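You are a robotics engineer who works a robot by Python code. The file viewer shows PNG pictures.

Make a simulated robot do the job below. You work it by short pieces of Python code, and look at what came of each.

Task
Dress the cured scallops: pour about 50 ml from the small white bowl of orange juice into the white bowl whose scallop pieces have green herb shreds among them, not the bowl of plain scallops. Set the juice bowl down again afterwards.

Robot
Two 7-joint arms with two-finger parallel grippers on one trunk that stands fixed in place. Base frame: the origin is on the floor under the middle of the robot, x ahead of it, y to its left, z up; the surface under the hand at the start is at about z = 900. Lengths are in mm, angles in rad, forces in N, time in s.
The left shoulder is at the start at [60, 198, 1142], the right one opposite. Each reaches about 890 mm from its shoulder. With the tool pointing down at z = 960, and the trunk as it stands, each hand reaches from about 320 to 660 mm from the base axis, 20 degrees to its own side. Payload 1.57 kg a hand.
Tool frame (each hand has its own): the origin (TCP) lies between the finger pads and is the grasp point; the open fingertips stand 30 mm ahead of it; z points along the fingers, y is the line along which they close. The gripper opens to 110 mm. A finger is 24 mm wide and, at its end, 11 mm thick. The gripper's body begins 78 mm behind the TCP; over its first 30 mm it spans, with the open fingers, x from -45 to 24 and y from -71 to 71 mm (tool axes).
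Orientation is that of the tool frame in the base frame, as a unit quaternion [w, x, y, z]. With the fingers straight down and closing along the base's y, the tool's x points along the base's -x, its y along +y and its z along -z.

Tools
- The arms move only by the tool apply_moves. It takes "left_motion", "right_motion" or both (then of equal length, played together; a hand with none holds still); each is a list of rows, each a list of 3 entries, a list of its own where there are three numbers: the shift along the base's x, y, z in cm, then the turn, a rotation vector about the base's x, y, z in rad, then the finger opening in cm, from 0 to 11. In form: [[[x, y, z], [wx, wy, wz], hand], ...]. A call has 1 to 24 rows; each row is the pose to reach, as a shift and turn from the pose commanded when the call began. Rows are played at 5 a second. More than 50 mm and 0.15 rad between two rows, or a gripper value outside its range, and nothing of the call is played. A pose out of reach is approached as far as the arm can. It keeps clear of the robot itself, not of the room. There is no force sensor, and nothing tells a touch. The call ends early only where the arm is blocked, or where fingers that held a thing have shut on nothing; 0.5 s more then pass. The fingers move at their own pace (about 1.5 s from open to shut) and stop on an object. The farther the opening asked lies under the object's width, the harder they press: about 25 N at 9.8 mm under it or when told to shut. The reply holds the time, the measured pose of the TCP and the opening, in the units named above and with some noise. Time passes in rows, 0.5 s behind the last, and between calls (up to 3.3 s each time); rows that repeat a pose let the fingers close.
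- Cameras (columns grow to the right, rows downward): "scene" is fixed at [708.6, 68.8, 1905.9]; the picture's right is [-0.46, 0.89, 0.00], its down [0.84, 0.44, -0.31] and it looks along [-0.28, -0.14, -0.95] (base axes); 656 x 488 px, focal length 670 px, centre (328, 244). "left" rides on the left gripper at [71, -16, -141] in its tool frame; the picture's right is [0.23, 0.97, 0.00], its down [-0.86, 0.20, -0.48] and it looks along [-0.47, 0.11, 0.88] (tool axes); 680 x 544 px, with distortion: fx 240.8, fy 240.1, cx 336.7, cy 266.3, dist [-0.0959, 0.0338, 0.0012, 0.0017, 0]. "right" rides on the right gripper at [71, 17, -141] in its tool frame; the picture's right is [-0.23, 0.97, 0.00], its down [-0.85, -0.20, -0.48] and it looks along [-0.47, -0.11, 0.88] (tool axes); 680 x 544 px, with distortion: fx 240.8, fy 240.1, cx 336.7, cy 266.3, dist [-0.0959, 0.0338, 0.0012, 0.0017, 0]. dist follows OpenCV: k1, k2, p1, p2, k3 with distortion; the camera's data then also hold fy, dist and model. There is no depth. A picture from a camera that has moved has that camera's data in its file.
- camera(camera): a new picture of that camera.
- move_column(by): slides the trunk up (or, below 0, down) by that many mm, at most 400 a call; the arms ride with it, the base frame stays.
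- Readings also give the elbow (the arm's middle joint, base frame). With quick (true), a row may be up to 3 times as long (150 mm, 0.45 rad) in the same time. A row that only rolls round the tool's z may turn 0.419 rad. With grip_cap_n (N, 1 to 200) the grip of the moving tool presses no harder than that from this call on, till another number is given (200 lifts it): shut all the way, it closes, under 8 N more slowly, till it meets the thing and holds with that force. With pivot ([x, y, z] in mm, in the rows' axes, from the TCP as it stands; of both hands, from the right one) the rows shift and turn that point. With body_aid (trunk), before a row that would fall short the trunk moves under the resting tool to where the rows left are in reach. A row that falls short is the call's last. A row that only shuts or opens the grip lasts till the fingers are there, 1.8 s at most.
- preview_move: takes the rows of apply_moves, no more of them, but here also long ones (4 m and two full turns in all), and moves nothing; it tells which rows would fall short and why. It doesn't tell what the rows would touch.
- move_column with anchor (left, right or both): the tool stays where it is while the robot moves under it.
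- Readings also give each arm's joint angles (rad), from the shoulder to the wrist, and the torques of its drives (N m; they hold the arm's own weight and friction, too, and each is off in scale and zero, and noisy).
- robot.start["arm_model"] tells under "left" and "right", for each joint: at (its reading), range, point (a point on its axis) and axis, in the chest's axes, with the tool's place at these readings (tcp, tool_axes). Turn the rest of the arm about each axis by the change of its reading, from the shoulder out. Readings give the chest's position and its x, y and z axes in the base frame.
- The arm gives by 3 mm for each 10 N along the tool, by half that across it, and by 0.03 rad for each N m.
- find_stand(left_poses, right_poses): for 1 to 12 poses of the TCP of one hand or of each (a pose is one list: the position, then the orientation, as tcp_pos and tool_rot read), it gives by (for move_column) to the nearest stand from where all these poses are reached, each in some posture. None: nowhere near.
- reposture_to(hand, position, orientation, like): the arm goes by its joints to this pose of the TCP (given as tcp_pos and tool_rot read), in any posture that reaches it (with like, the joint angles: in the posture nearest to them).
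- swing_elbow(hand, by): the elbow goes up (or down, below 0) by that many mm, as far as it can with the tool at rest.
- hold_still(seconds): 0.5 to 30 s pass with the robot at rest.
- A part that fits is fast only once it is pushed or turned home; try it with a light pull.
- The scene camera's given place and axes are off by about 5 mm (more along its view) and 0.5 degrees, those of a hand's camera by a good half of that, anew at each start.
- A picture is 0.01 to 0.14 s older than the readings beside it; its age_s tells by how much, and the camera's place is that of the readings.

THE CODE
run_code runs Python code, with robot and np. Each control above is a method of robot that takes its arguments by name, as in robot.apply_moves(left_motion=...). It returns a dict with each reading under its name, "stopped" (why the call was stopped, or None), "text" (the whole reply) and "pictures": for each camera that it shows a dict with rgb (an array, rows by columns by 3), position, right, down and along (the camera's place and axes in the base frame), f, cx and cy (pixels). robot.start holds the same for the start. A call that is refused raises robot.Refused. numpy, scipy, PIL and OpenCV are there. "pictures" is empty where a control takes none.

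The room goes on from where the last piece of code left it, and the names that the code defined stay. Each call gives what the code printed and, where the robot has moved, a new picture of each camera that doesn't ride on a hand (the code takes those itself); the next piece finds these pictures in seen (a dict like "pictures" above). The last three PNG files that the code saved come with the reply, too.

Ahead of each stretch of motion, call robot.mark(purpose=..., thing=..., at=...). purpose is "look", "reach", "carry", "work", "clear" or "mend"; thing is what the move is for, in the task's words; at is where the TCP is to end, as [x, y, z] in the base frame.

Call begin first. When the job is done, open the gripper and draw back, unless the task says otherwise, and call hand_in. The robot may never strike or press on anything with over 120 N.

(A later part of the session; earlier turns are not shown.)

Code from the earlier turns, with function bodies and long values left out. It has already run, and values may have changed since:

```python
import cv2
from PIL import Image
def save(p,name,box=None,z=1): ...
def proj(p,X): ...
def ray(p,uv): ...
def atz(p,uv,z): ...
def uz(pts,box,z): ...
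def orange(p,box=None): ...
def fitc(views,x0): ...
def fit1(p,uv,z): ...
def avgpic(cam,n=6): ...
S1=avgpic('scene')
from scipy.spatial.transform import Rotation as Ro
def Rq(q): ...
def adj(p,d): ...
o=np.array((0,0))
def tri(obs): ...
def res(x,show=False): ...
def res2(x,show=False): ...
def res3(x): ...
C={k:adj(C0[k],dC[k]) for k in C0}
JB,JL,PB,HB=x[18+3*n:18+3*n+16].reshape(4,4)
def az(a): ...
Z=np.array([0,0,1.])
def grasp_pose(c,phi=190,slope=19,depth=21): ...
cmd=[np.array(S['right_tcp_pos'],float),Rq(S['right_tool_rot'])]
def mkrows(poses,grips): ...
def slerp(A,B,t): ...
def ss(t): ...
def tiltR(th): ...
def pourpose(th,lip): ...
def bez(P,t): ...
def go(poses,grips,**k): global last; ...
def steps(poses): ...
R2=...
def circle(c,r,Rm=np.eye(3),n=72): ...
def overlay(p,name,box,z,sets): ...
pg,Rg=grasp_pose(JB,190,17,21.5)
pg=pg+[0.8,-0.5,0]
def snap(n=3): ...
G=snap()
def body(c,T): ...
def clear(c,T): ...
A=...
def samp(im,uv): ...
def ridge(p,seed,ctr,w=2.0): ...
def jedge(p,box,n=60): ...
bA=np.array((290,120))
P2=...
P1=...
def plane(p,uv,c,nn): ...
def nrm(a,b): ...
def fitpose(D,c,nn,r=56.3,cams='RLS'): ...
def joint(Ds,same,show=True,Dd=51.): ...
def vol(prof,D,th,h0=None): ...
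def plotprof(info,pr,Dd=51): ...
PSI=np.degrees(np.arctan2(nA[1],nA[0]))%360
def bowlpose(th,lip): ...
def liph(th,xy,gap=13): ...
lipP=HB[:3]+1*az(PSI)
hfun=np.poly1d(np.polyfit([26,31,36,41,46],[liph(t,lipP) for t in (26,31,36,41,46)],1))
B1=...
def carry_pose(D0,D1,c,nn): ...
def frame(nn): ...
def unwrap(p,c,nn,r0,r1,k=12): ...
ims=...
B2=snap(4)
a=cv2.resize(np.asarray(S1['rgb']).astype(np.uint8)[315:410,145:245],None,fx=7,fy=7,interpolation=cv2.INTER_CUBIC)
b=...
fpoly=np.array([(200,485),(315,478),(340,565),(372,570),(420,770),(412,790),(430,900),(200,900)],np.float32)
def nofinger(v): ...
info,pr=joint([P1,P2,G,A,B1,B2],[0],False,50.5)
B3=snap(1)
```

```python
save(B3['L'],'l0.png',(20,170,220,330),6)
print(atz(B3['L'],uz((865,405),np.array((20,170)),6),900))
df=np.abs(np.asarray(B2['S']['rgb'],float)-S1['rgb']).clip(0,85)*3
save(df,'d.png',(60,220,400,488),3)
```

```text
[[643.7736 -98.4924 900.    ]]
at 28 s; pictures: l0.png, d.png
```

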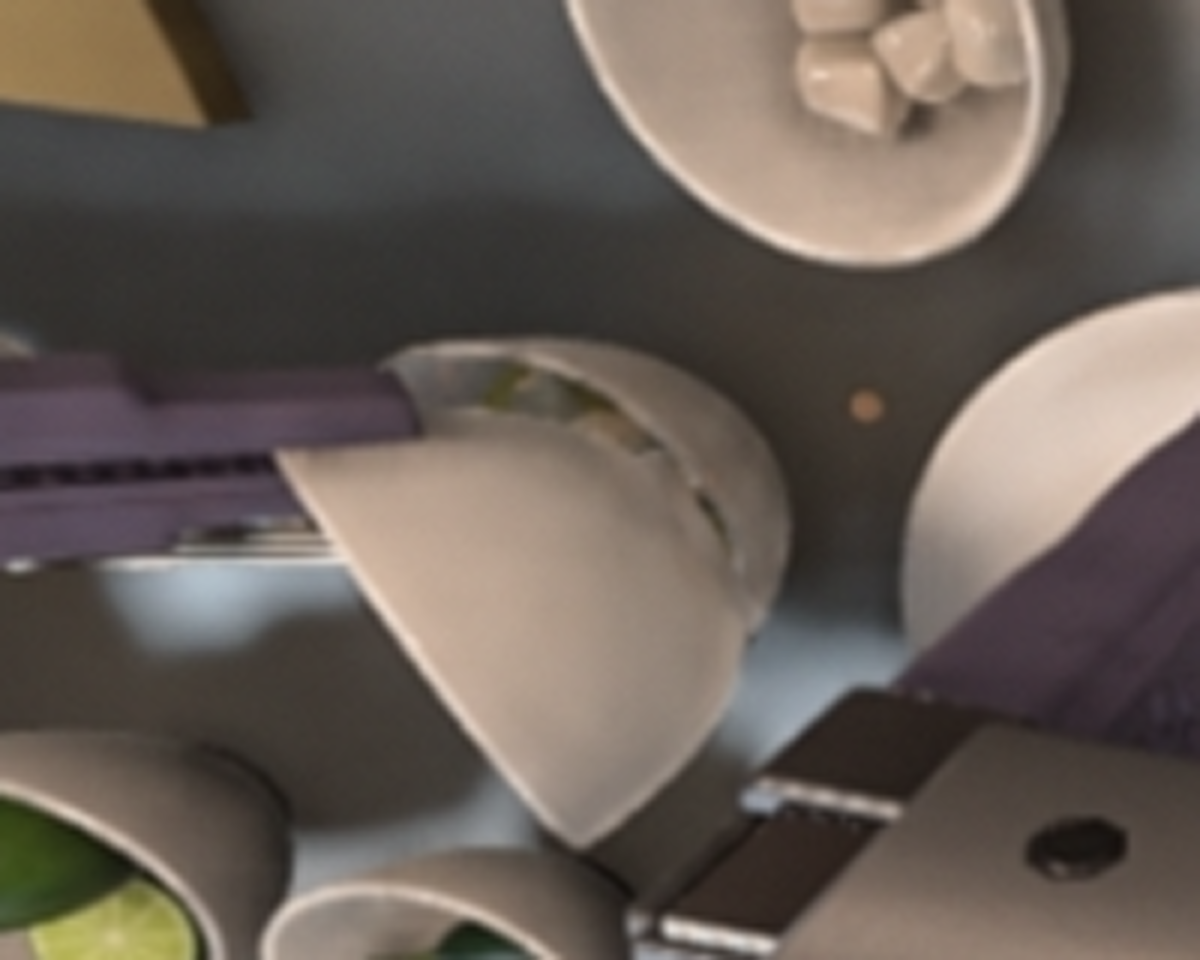

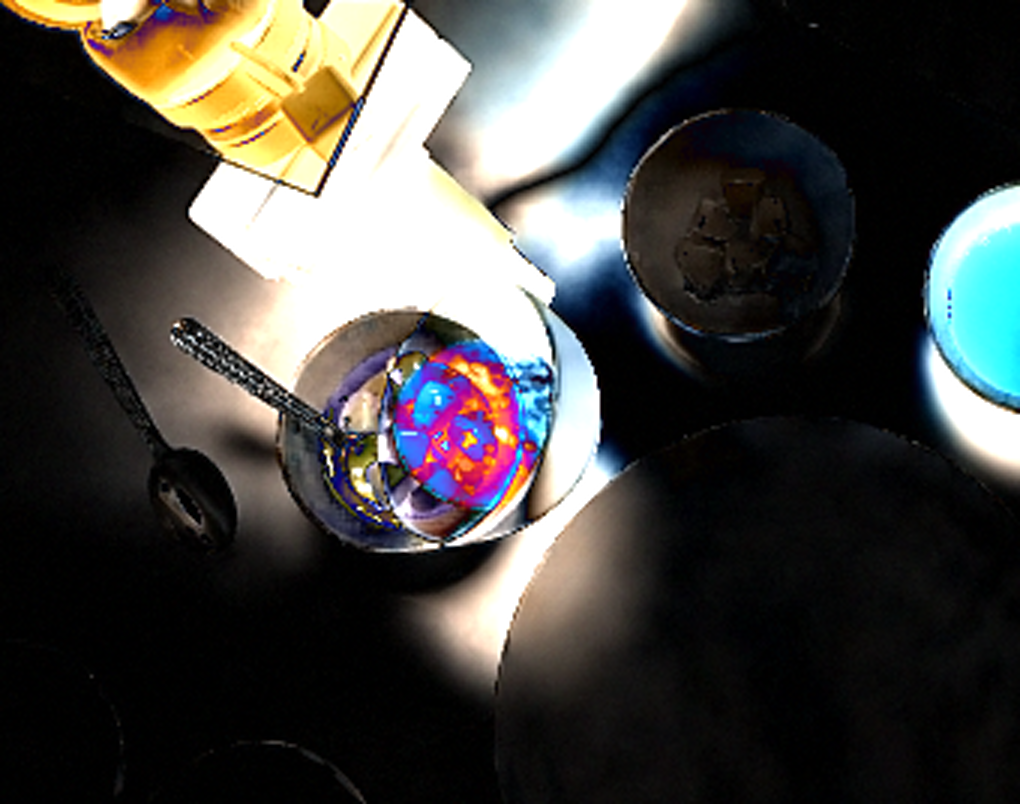

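```python
lip0=lipP+hfun(41)*Z;lip1=lip0+14*az(PSI)
poses=[bowlpose(41+2*ss((i-1)/7),lip0+(lip1-lip0)*ss(i/7)) for i in range(1,9)]
poses+=[poses[-1]]*5
robot.mark(purpose='work',thing='pour orange juice into the bowl of scallops with herb shreds',at=poses[-1][0].round(1).tolist())
go(poses,0)
B4=snap(1);save(B4['R'],'r0.png',(330,180,480,310),8);save(B4['L'],'l0.png',(20,170,220,330),6)
```

```text
stopped None t 30.8 tcp [610.1, -151.0, 1048.1] err [-1.5 -0.7 -0. ] [ 0.04 -0.15 -0.26] gap 3.3
[-0.178, 0.686, -0.492, 1.353, 0.733, 1.257, 1.019] [-6.3, -16.59, 1.46, -8.36, 1.24, 0.37, 0.01] [279.0, -251.1, 1356.1] [492.9, 200.5, 1167.0] [2.6, -0.8, 1143.2]
right [ 610.2 -189.4 1204.3] [0. 0. 0.] [0. 0. 0.]
left [ 424.1  186.8 1308. ] [0. 0. 0.] [0. 0. 0.]
scene [ 708.6   68.8 1905.9] [0. 0. 0.] [0. 0. 0.]
at 32 s; pictures: scene, r0.png, l0.png
```

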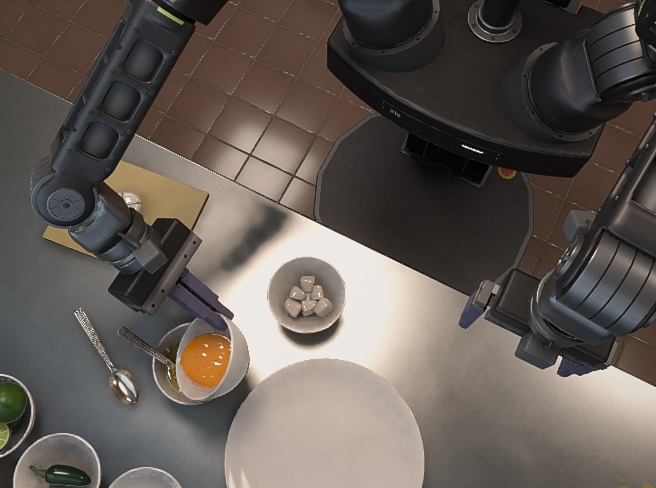

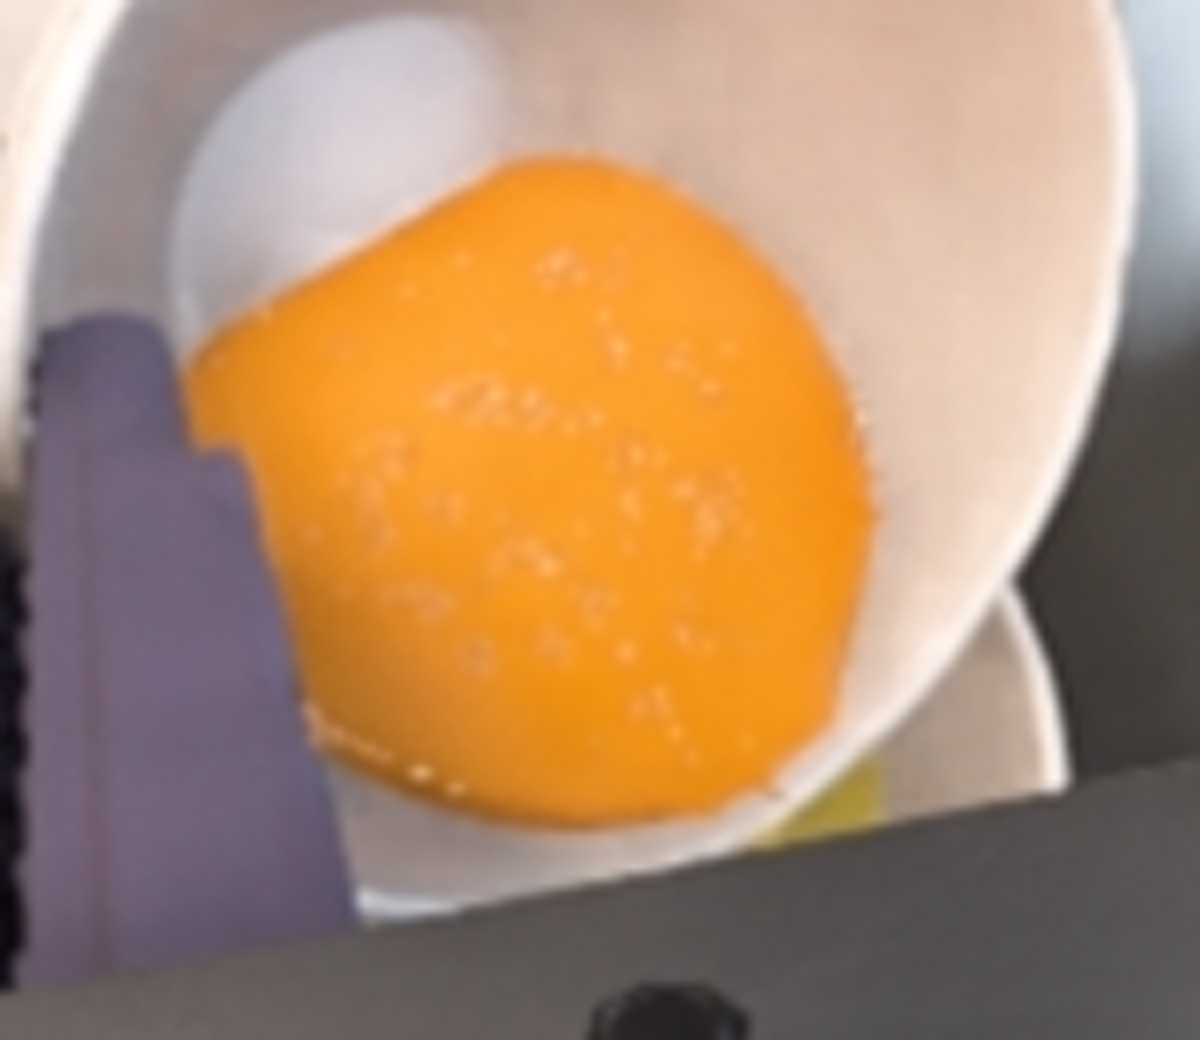

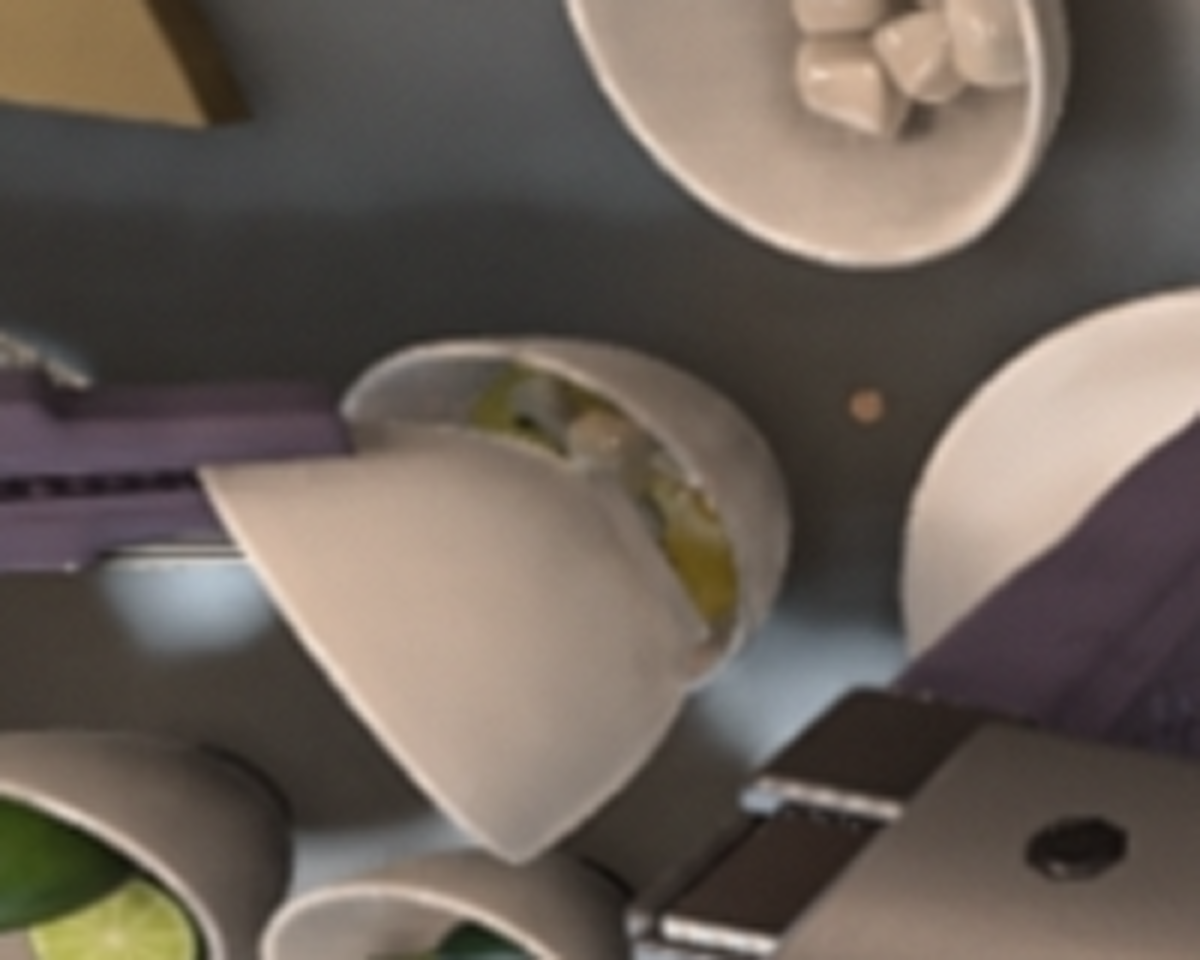

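```python
B5=snap(2)
def meas(D,ref,h):
    D['rim']=dict(R=ridge(D['R'],ref['rim']['R'],A['rim']['R'].mean(0),1.5))
    D['j']=dict(R=nofinger(jedge(D['R'],(290,120,510,310))));D['pose']=fitpose(D,*carry_pose(ref,D,*ref['pose']));D['h']=h
meas(B5,B2,50)
info,pr=joint([P1,P2,G,A,B2,B5],[0],Dd=50)
save(B5['R'],'r0.png',(330,180,480,310),8);save(B5['S'],'s0.png',(110,270,310,440),6)
```

```text
right [ 610.2 -189.4 1204.3] [0. 0. 0.] [0. 0. 0.]
left [ 424.1  186.8 1308. ] [0. 0. 0.] [0. 0. 0.]
scene [ 708.6   68.8 1905.9] [0. 0. 0.] [0. 0. 0.]
RLS [ 664.6 -129.6 1033.7] tilt 42.7 az 291.0 rms 0.14
prof [52.3 50.1 47.3 43.  38.3 31.3 21.7] cost 147.9
[480.1  83.5 958.2] tilt 0.1 az 308 h 29.2 V 85.2 head -29.1
[482.5  84.4 955.6] tilt 0.1 az 280 h 28.6 V 88.7 head -28.5
[483.7  84.6 955.8] tilt 0.5 az 54 h 28.4 V 90.1 head -27.9
[ 655.3  -96.4 1037.5] tilt 21.0 az 294 h 32.2 V 77.0 head -11.4
[ 657.1 -117.3 1033.6] tilt 41.9 az 293 h 49.5 V 38.3 head -1.9
[ 664.3 -130.5 1034.4] tilt 43.6 az 291 h 52.4 V 33.6 head -1.8
[(30, 99), (32, 89), (34, 79), (36, 70), (38, 61), (40, 53), (42, 47), (44, 40), (46, 35), (48, 29), (50, 25), (52, 21)]
at 36 s; pictures: r0.png, s0.png
```

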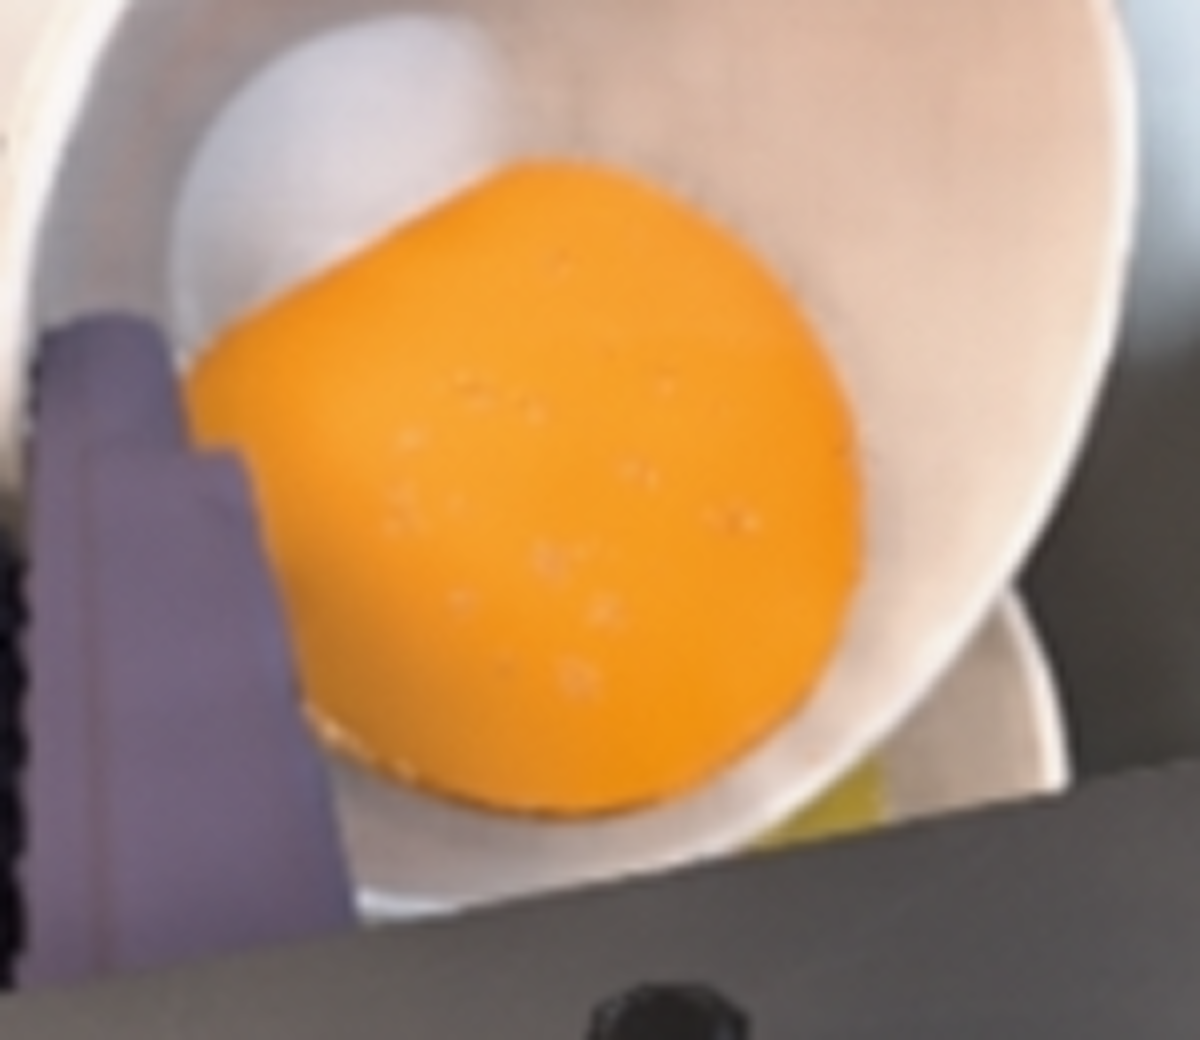

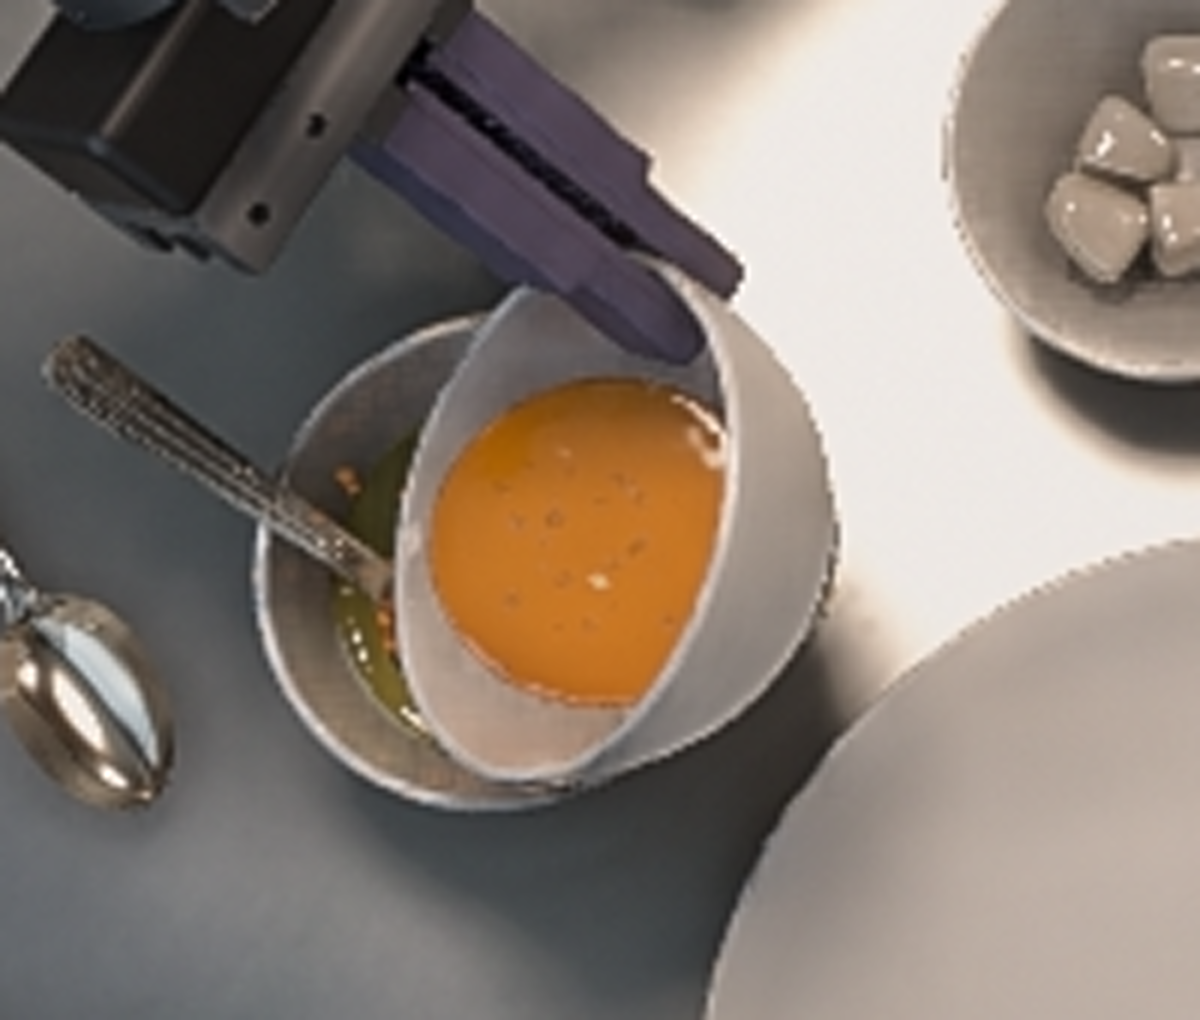

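```python
def cpose(th,c): return bowlpose(th,c+tiltR(th)@az(PSI)*57)
c1=lip1-tiltR(43)@az(PSI)*57;c2=np.r_[c1[:2],1041.];print(c1)
N=10
ths=[43*(1-ss(i/N)) for i in range(1,N+1)];cs=[c1+(c2-c1)*ss(i/6) for i in range(1,N+1)]
poses=[cpose(t,c) for t,c in zip(ths,cs)]
print(np.array([clear(c,tiltR(t)) for t,c in zip(ths,cs)]).T,steps(poses))
robot.mark(purpose='work',thing='right the juice bowl to end the pour',at=poses[-1][0].round(1).tolist())
go(poses,0)
U=snap(1);save(U['R'],'r0.png',(290,120,530,330),5)
```

```text
[ 663.0728 -131.6822 1033.0154]
[[ 68.  69.  70.  72.  74.  76.  78.  79.  79.  79.]
 [ 18.  20.  22.  25.  27.  28.  27.  27.  25.  25.]
 [972. 973. 973. 975. 976. 977. 979. 981. 982. 982.]] (np.float64(1.9668809498585955), 0.11107275359691915)
stopped None t 39.0 tcp [606.8, -142.1, 1051.1] err [-1.1 -0.6  1. ] [0.15 0.19 0.05] gap 3.7
[-0.827, 0.606, -0.855, 1.669, 0.183, 0.733, 1.353] [-5.05, -11.08, -0.28, -9.38, 0.25, -0.77, 0.08] [215.2, -162.0, 1404.7] [492.9, 200.9, 1166.9] [2.4, -0.4, 1142.7]
right [ 562.9  -77.4 1188.6] [0. 0. 0.] [0. 0. 0.]
left [ 424.   187.3 1308. ] [0. 0. 0.] [0. 0. 0.]
scene [ 708.6   68.8 1905.9] [0. 0. 0.] [0. 0. 0.]
at 40 s; pictures: scene, r0.png
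```

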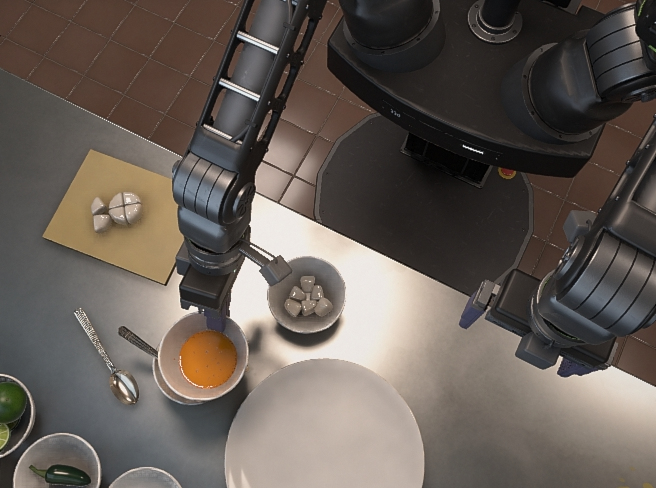

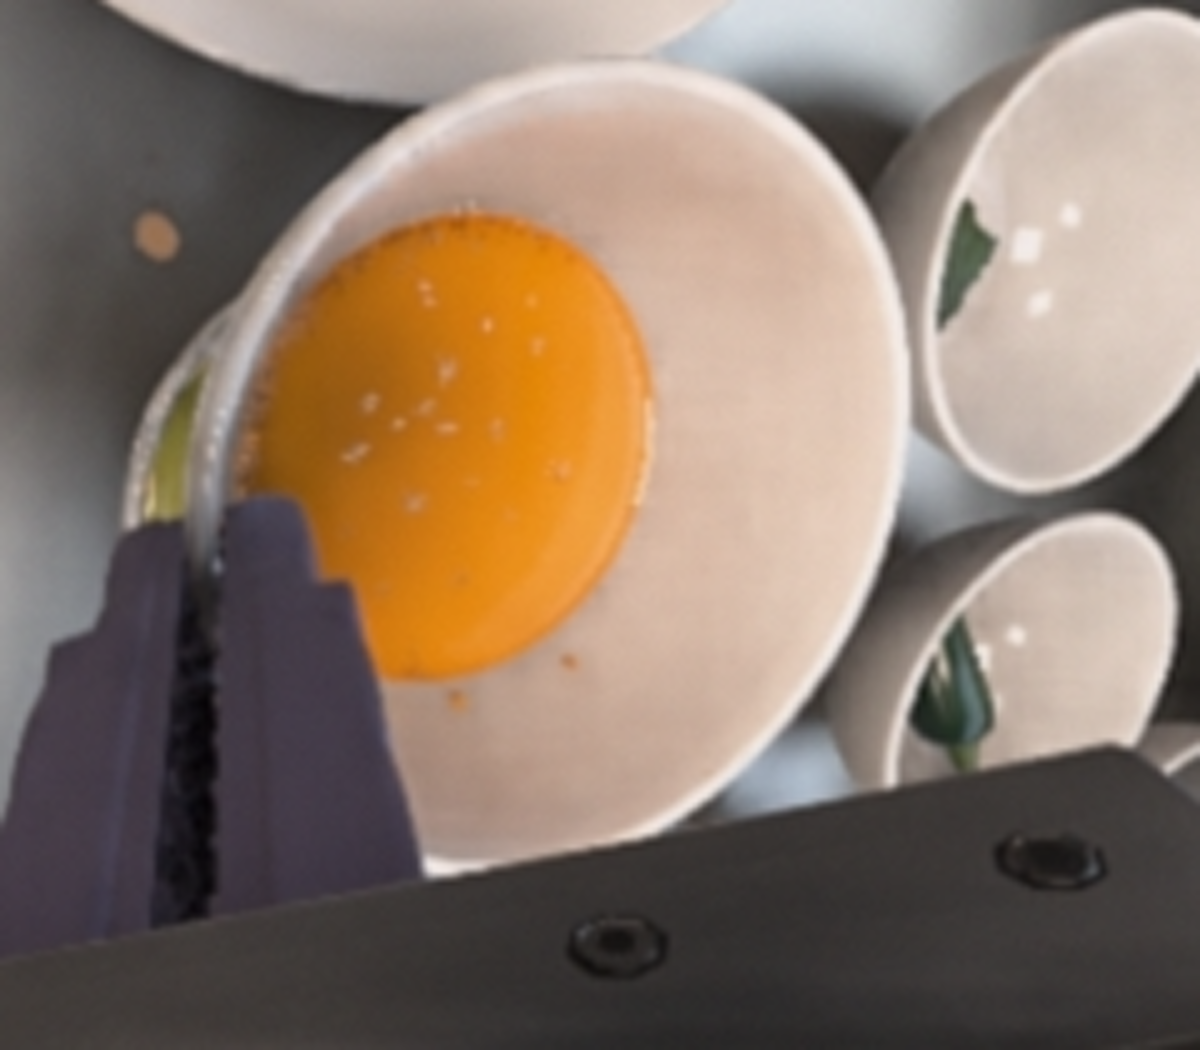

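```python
U=snap(3);meas(U,A,38)
U['j']['S']=jedge(U['S'],(165,320,250,400))
info,pr=joint([P1,P2,G,A,B2,B5,U],[0],Dd=50)
print('scene radii',fit1(P1['S'],P1['j']['S'],958-28.6),fit1(U['S'],U['j']['S'],info[-1][0][2]-info[-1][3]))
overlay(U['R'],'r0.png',(290,120,530,330),5,[U['rim']['R'],U['j']['R']])
```

```text
right [ 561.9  -74.6 1188.2] [0. 0. 0.] [0. 0. 0.]
left [ 424.1  187.3 1308. ] [0. 0. 0.] [0. 0. 0.]
scene [ 708.6   68.8 1905.9] [0. 0. 0.] [0. 0. 0.]
RLS [ 665.9 -130.9 1038.6] tilt 1.0 az 151.1 rms 0.32
prof [52.3 50.1 47.3 43.1 38.3 31.2 21.7] cost 185.8
[480.1  83.5 958.3] tilt 0.1 az 308 h 29.3 V 84.7 head -29.2
[482.6  84.4 955.6] tilt 0.1 az 277 h 28.7 V 88.4 head -28.6
[483.7  84.6 955.8] tilt 0.6 az 56 h 28.4 V 89.9 head -27.9
[ 655.3  -96.4 1037.5] tilt 21.0 az 294 h 32.2 V 77.0 head -11.4
[ 657.1 -117.3 1033.5] tilt 41.9 az 293 h 49.5 V 38.3 head -1.9
[ 664.3 -130.5 1034.4] tilt 43.6 az 291 h 52.4 V 33.6 head -1.8
[ 664.8 -130.8 1040.1] tilt 0.2 az 181 h 37.6 V 40.3 head -37.5
[(30, 99), (32, 89), (34, 79), (36, 70), (38, 61), (40, 54), (42, 47), (44, 40), (46, 35), (48, 29), (50, 25), (52, 21)]
scene radii (array([480.3,  83.6,  43.2]), np.float64(0.8)) (array([ 660.1, -131.3,   38.6]), np.float64(1.13))
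at 45 s; pictures: r0.png
```

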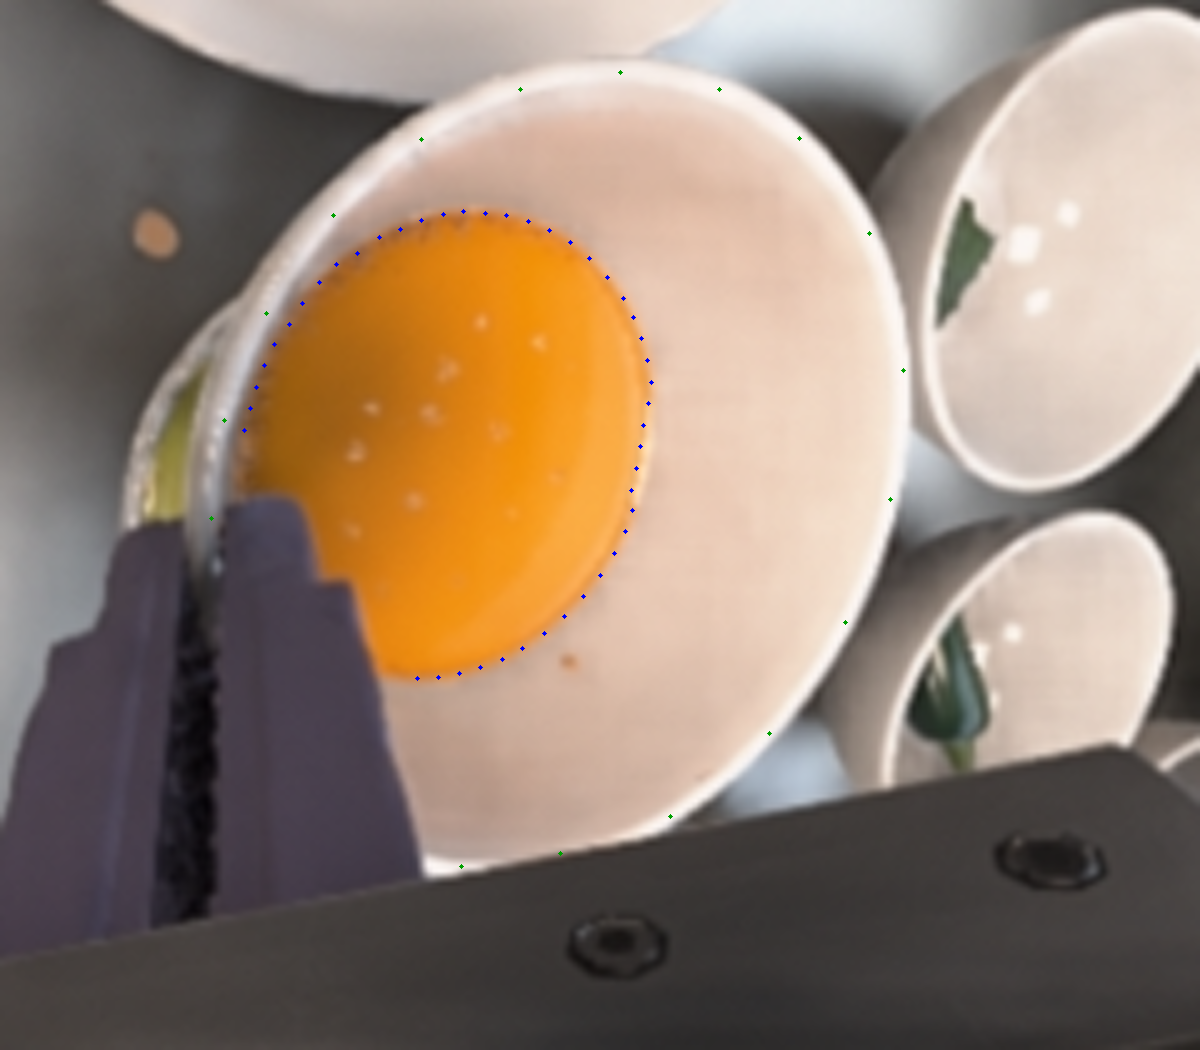

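```python
Rd=slerp(cmd[1],Rg,.25);pd=np.r_[pg[:2]-[1,0],967.7]
p0=cmd[0].copy();dv=(p0-pd)*[1,1,0]
N=21;ts=ss(np.arange(1,N+1)/N)
poses=[(bez([p0,pd+90*Z+.7*dv,pd+105*Z+.12*dv,pd+70*Z,pd],t),slerp(cmd[1],Rd,t)) for t in ts]
off=c2-p0
print(np.array([clear(p+off,np.eye(3)) for p,_ in poses]).T,steps(poses))
pv=robot.preview_move(right_motion=mkrows(poses,0))['text'];print(pv)
if 'every row' in pv:
    robot.mark(purpose='carry',thing='small white bowl of orange juice',at=pd.round(1).tolist())
    go(poses,0)
    E=snap(1)
    overlay(E['R'],'r0.png',(290,120,530,330),5,[circle(JB,57.6)]);overlay(E['L'],'l0.png',(200,80,320,220),8,[circle(JB,57.6)])
```

```text
[[ 77.  73.  66.  56.  43.  33.  31.  32.  31.  28.  26.  31.  37.  40.  40.  40.  38.  37.  36.  35.  35.]
 [ 25.  26.  27.  28.  29.  38.  58.  81. 104. 126. 146. 162. 175. 184. 189. 192. 194. 194. 194. 194. 194.]
 [983. 983. 984. 986. 987. 989. 990. 990. 989. 987. 982. 976. 968. 958. 947. 936. 925. 915. 907. 902. 900.]] (np.float64(28.471933804465625), 0.0009425343535665895)
every row is in reach
stopped None t 53.9 tcp [423.2, 72.8, 969.8] err [-0.6 -1.1  2.1] [-0.15  0.   -0.03] gap 3.1
[-1.47, 0.761, -0.826, 2.082, 0.206, 0.468, 1.957] [-2.86, -10.84, -2.73, -7.23, -0.12, -0.61, 0.09] [108.5, -54.4, 1409.8] [493.4, 203.7, 1167.0] [1.6, 1.1, 1141.6]
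right [ 381.   140.2 1106.2] [0. 0. 0.] [0. 0. 0.]
left [ 425.6  186.4 1307.1] [0. 0. 0.] [0. 0. 0.]
scene [ 708.6   68.8 1905.9] [0. 0. 0.] [0. 0. 0.]
at 55 s; pictures: scene, r0.png, l0.png
```

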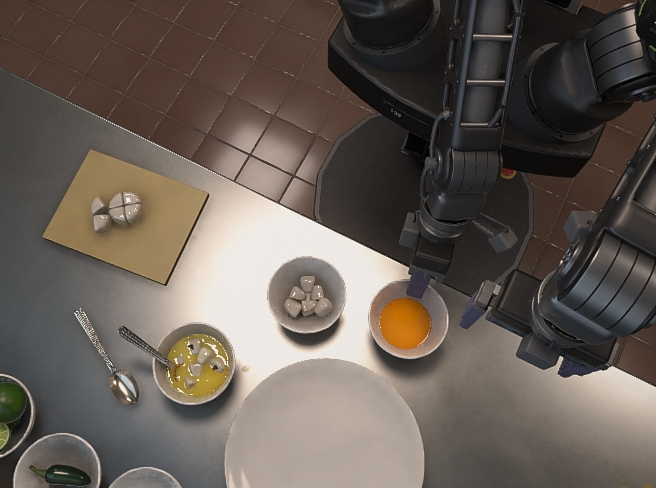

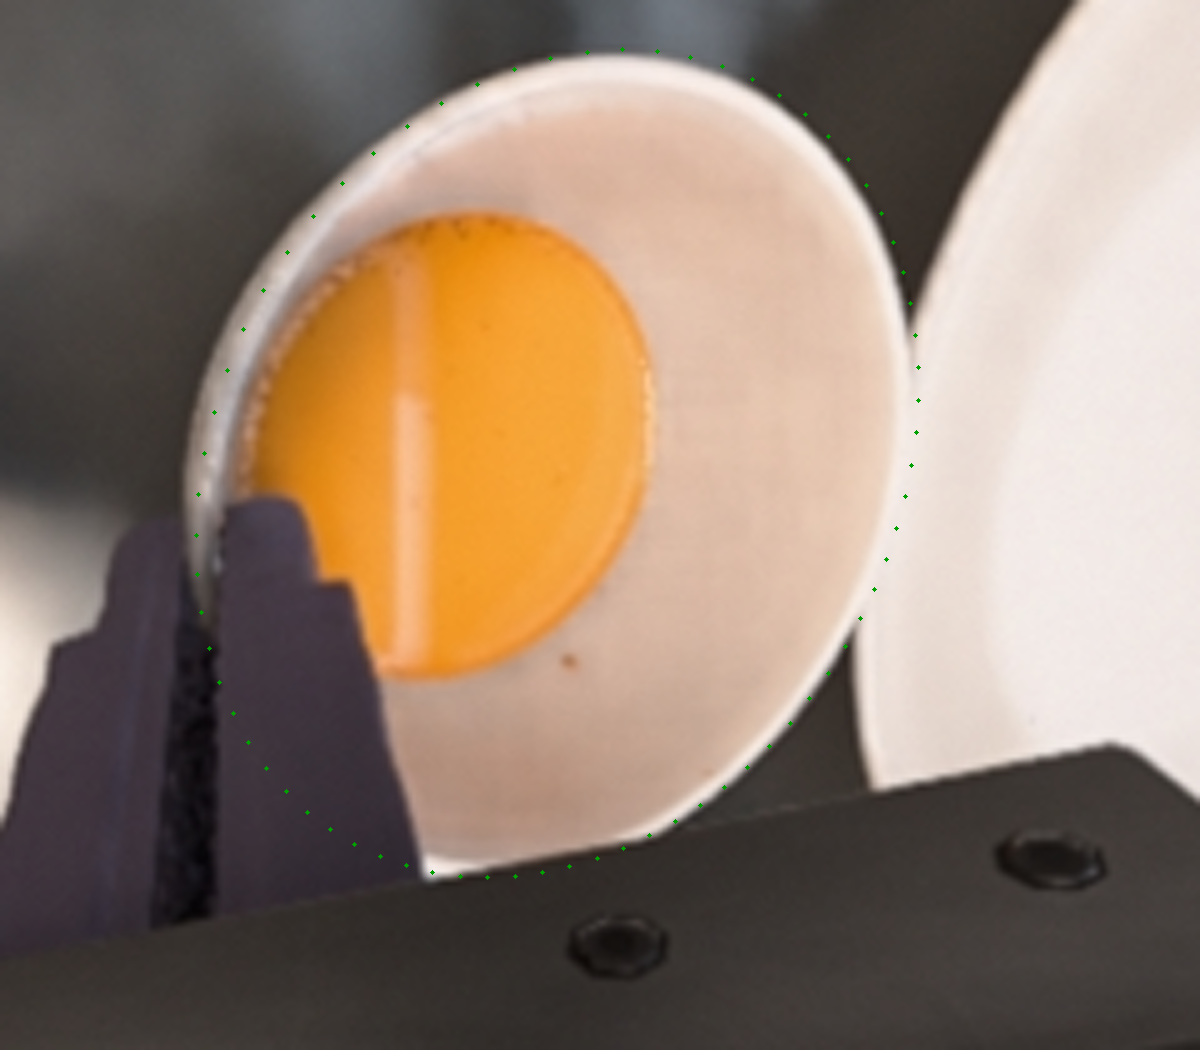

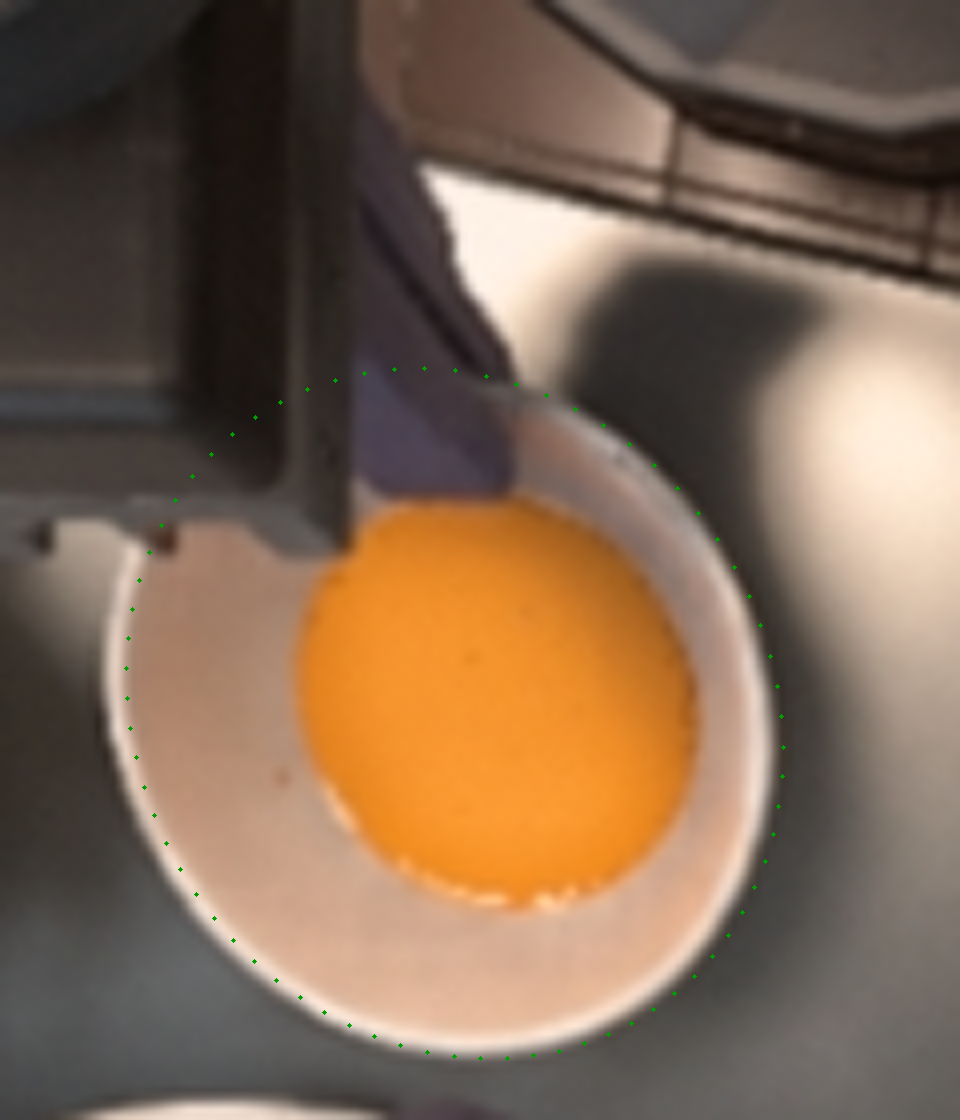

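```python
p0=cmd[0]-1.5*Z;Rr=cmd[1].copy();pe=np.array([400,-20,1100.])
N=11;ts=ss(np.arange(1,N+1)/N)
poses=[(p0,Rr),(p0,Rr)]+[(bez([p0,p0-Rr[:,2]*60,p0-Rr[:,2]*110,pe],t),Rr) for t in ts]
gr=[0,3.0]+[3+8*ss((i-3)/8) for i in range(1,N+1)]
pv=robot.preview_move(right_motion=mkrows(poses,gr))['text'];print(pv,steps(poses))
if 'every row' in pv:
    robot.mark(purpose='clear',thing='small white bowl of orange juice',at=pe.tolist())
    go(poses,gr)
    F=snap(3)
    save(F['S'],'s0.png',(100,230,480,440),4);save(F['R'],'r0.png',z=2)
    jl=jedge(F['L'],(200,110,320,230));js=jedge(F['S'],(350,260,470,380))
    print(fit1(P1['L'],P1['j']['L'],929.3),fit1(F['L'],jl,920.4),fit1(P1['S'],P1['j']['S'],929.3),fit1(F['S'],js,920.4))
```

```text
every row is in reach (np.float64(22.763161744239202), 0.0)
stopped None t 61.9 tcp [399.3, -20.8, 1099.9] err [-0.7 -0.8 -0.1] [-0.27  0.07  0.12] gap 109.8
[-1.995, 0.318, -1.412, 2.185, -0.161, 0.794, 2.042] [-1.59, -0.59, 0.45, -8.33, -0.02, -0.33, 0.12] [50.5, -195.7, 1448.2] [493.5, 203.2, 1167.0] [1.3, 0.6, 1141.6]
right [ 355.5   46.2 1238.7] [0.42 0.64 0.66] [0.0012 0.0004 0.0002]
left [ 424.7  185.7 1307.2] [0. 0. 0.] [0. 0. 0.]
scene [ 708.6   68.8 1905.9] [0. 0. 0.] [0. 0. 0.]
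(array([480.3,  83.5,  43.4]), np.float64(0.59)) (array([479.3,  80.8,  38. ]), np.float64(0.61)) (array([480.3,  83.6,  43.2]), np.float64(0.8)) (array([479.4,  82.9,  37.8]), np.float64(0.86))
at 64 s; pictures: scene, s0.png, r0.png
```

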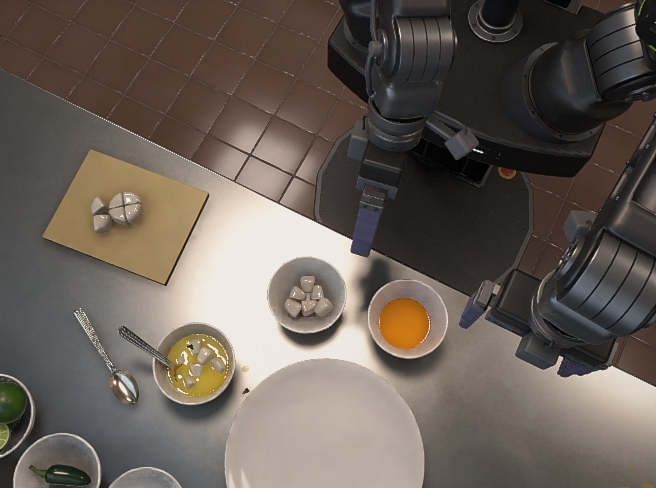

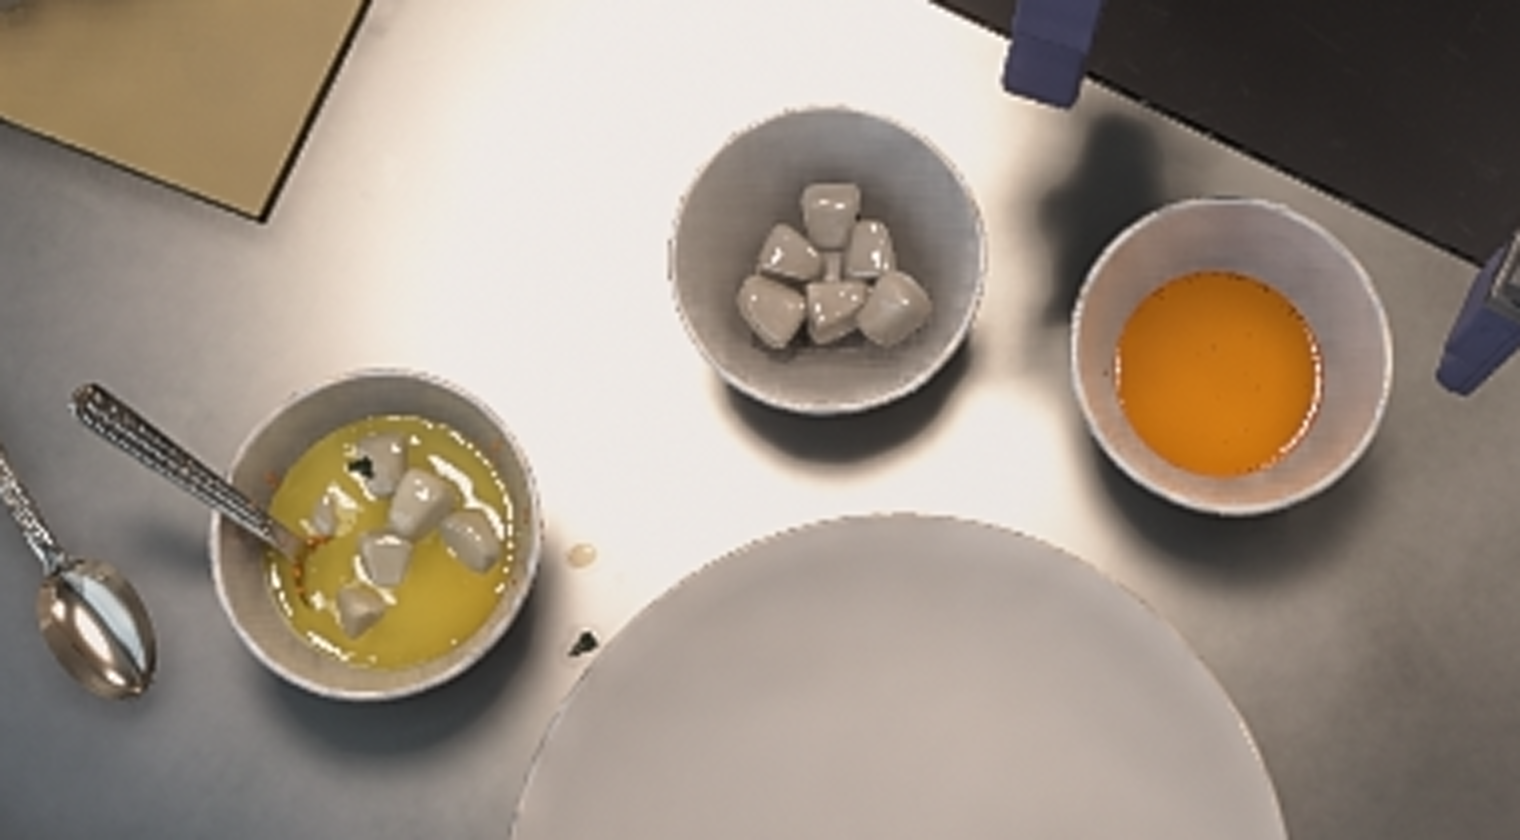

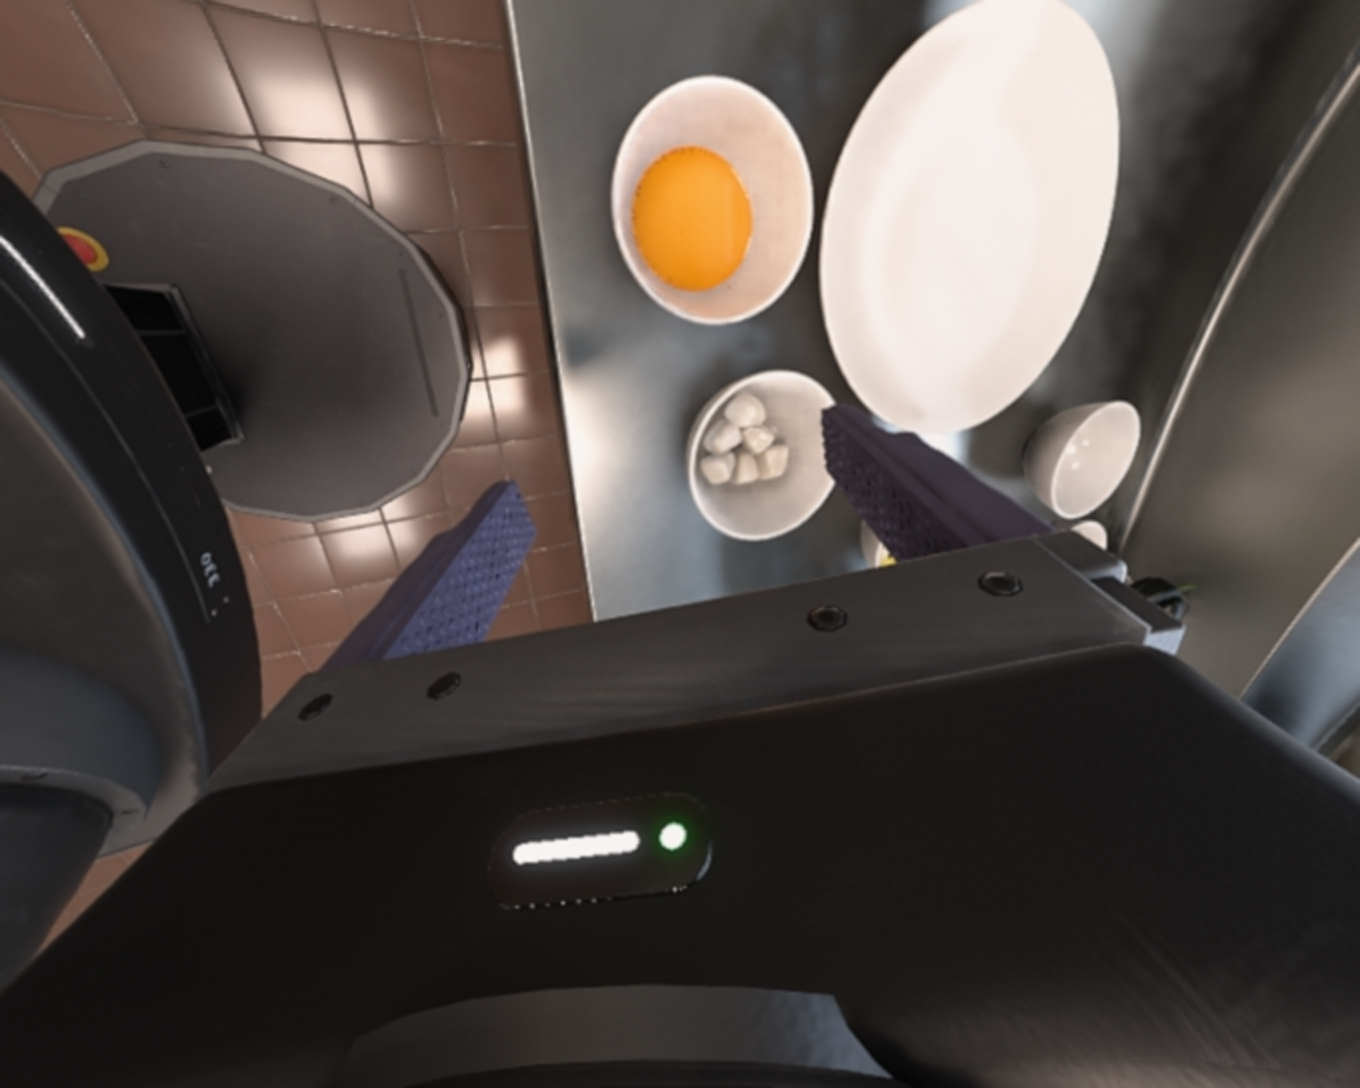

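```python
H=snap(4)
save(H['S'],'s0.png',(145,315,285,425),9);save(H['L'],'l0.png',(60,200,200,310),9)
print(atz(H['S'],uz((583,643),np.array((100,230)),4),900),atz(C['S'],uz((467,543),np.array((100,230)),4),938))
plS=uz([(450,920),(470,830),(530,755),(650,716),(760,750),(825,820),(849,920),(842,965)],o,2)
plL=uz([(511,800),(530,735),(590,678),(680,652),(740,657),(850,710),(915,785),(942,870)],o,3)
plR=uz([(1180,118),(1245,150),(1265,230),(1235,340),(1160,465),(1090,540),(915,540),(899,450),(920,340),(990,230),(1080,150)],o,2)
PL=fitc([(C['S'],plS),(C['L'],plL),(R2,plR)],[700,60,925,146]);print(PL)
```

```text
right [ 355.2   45.8 1239.2] [0. 0. 0.] [0. 0. 0.]
left [ 424.7  185.7 1307.2] [0. 0. 0.] [0.0001 0.     0.    ]
scene [ 708.6   68.8 1905.9] [0. 0. 0.] [0. 0. 0.]
[[672.4109 -81.5293 900.    ]] [[ 661.8541 -130.0749  938.    ]]
(array([703.1,  65.1, 925.9, 137.9]), np.float64(2.55))
at 70 s; pictures: s0.png, l0.png
```

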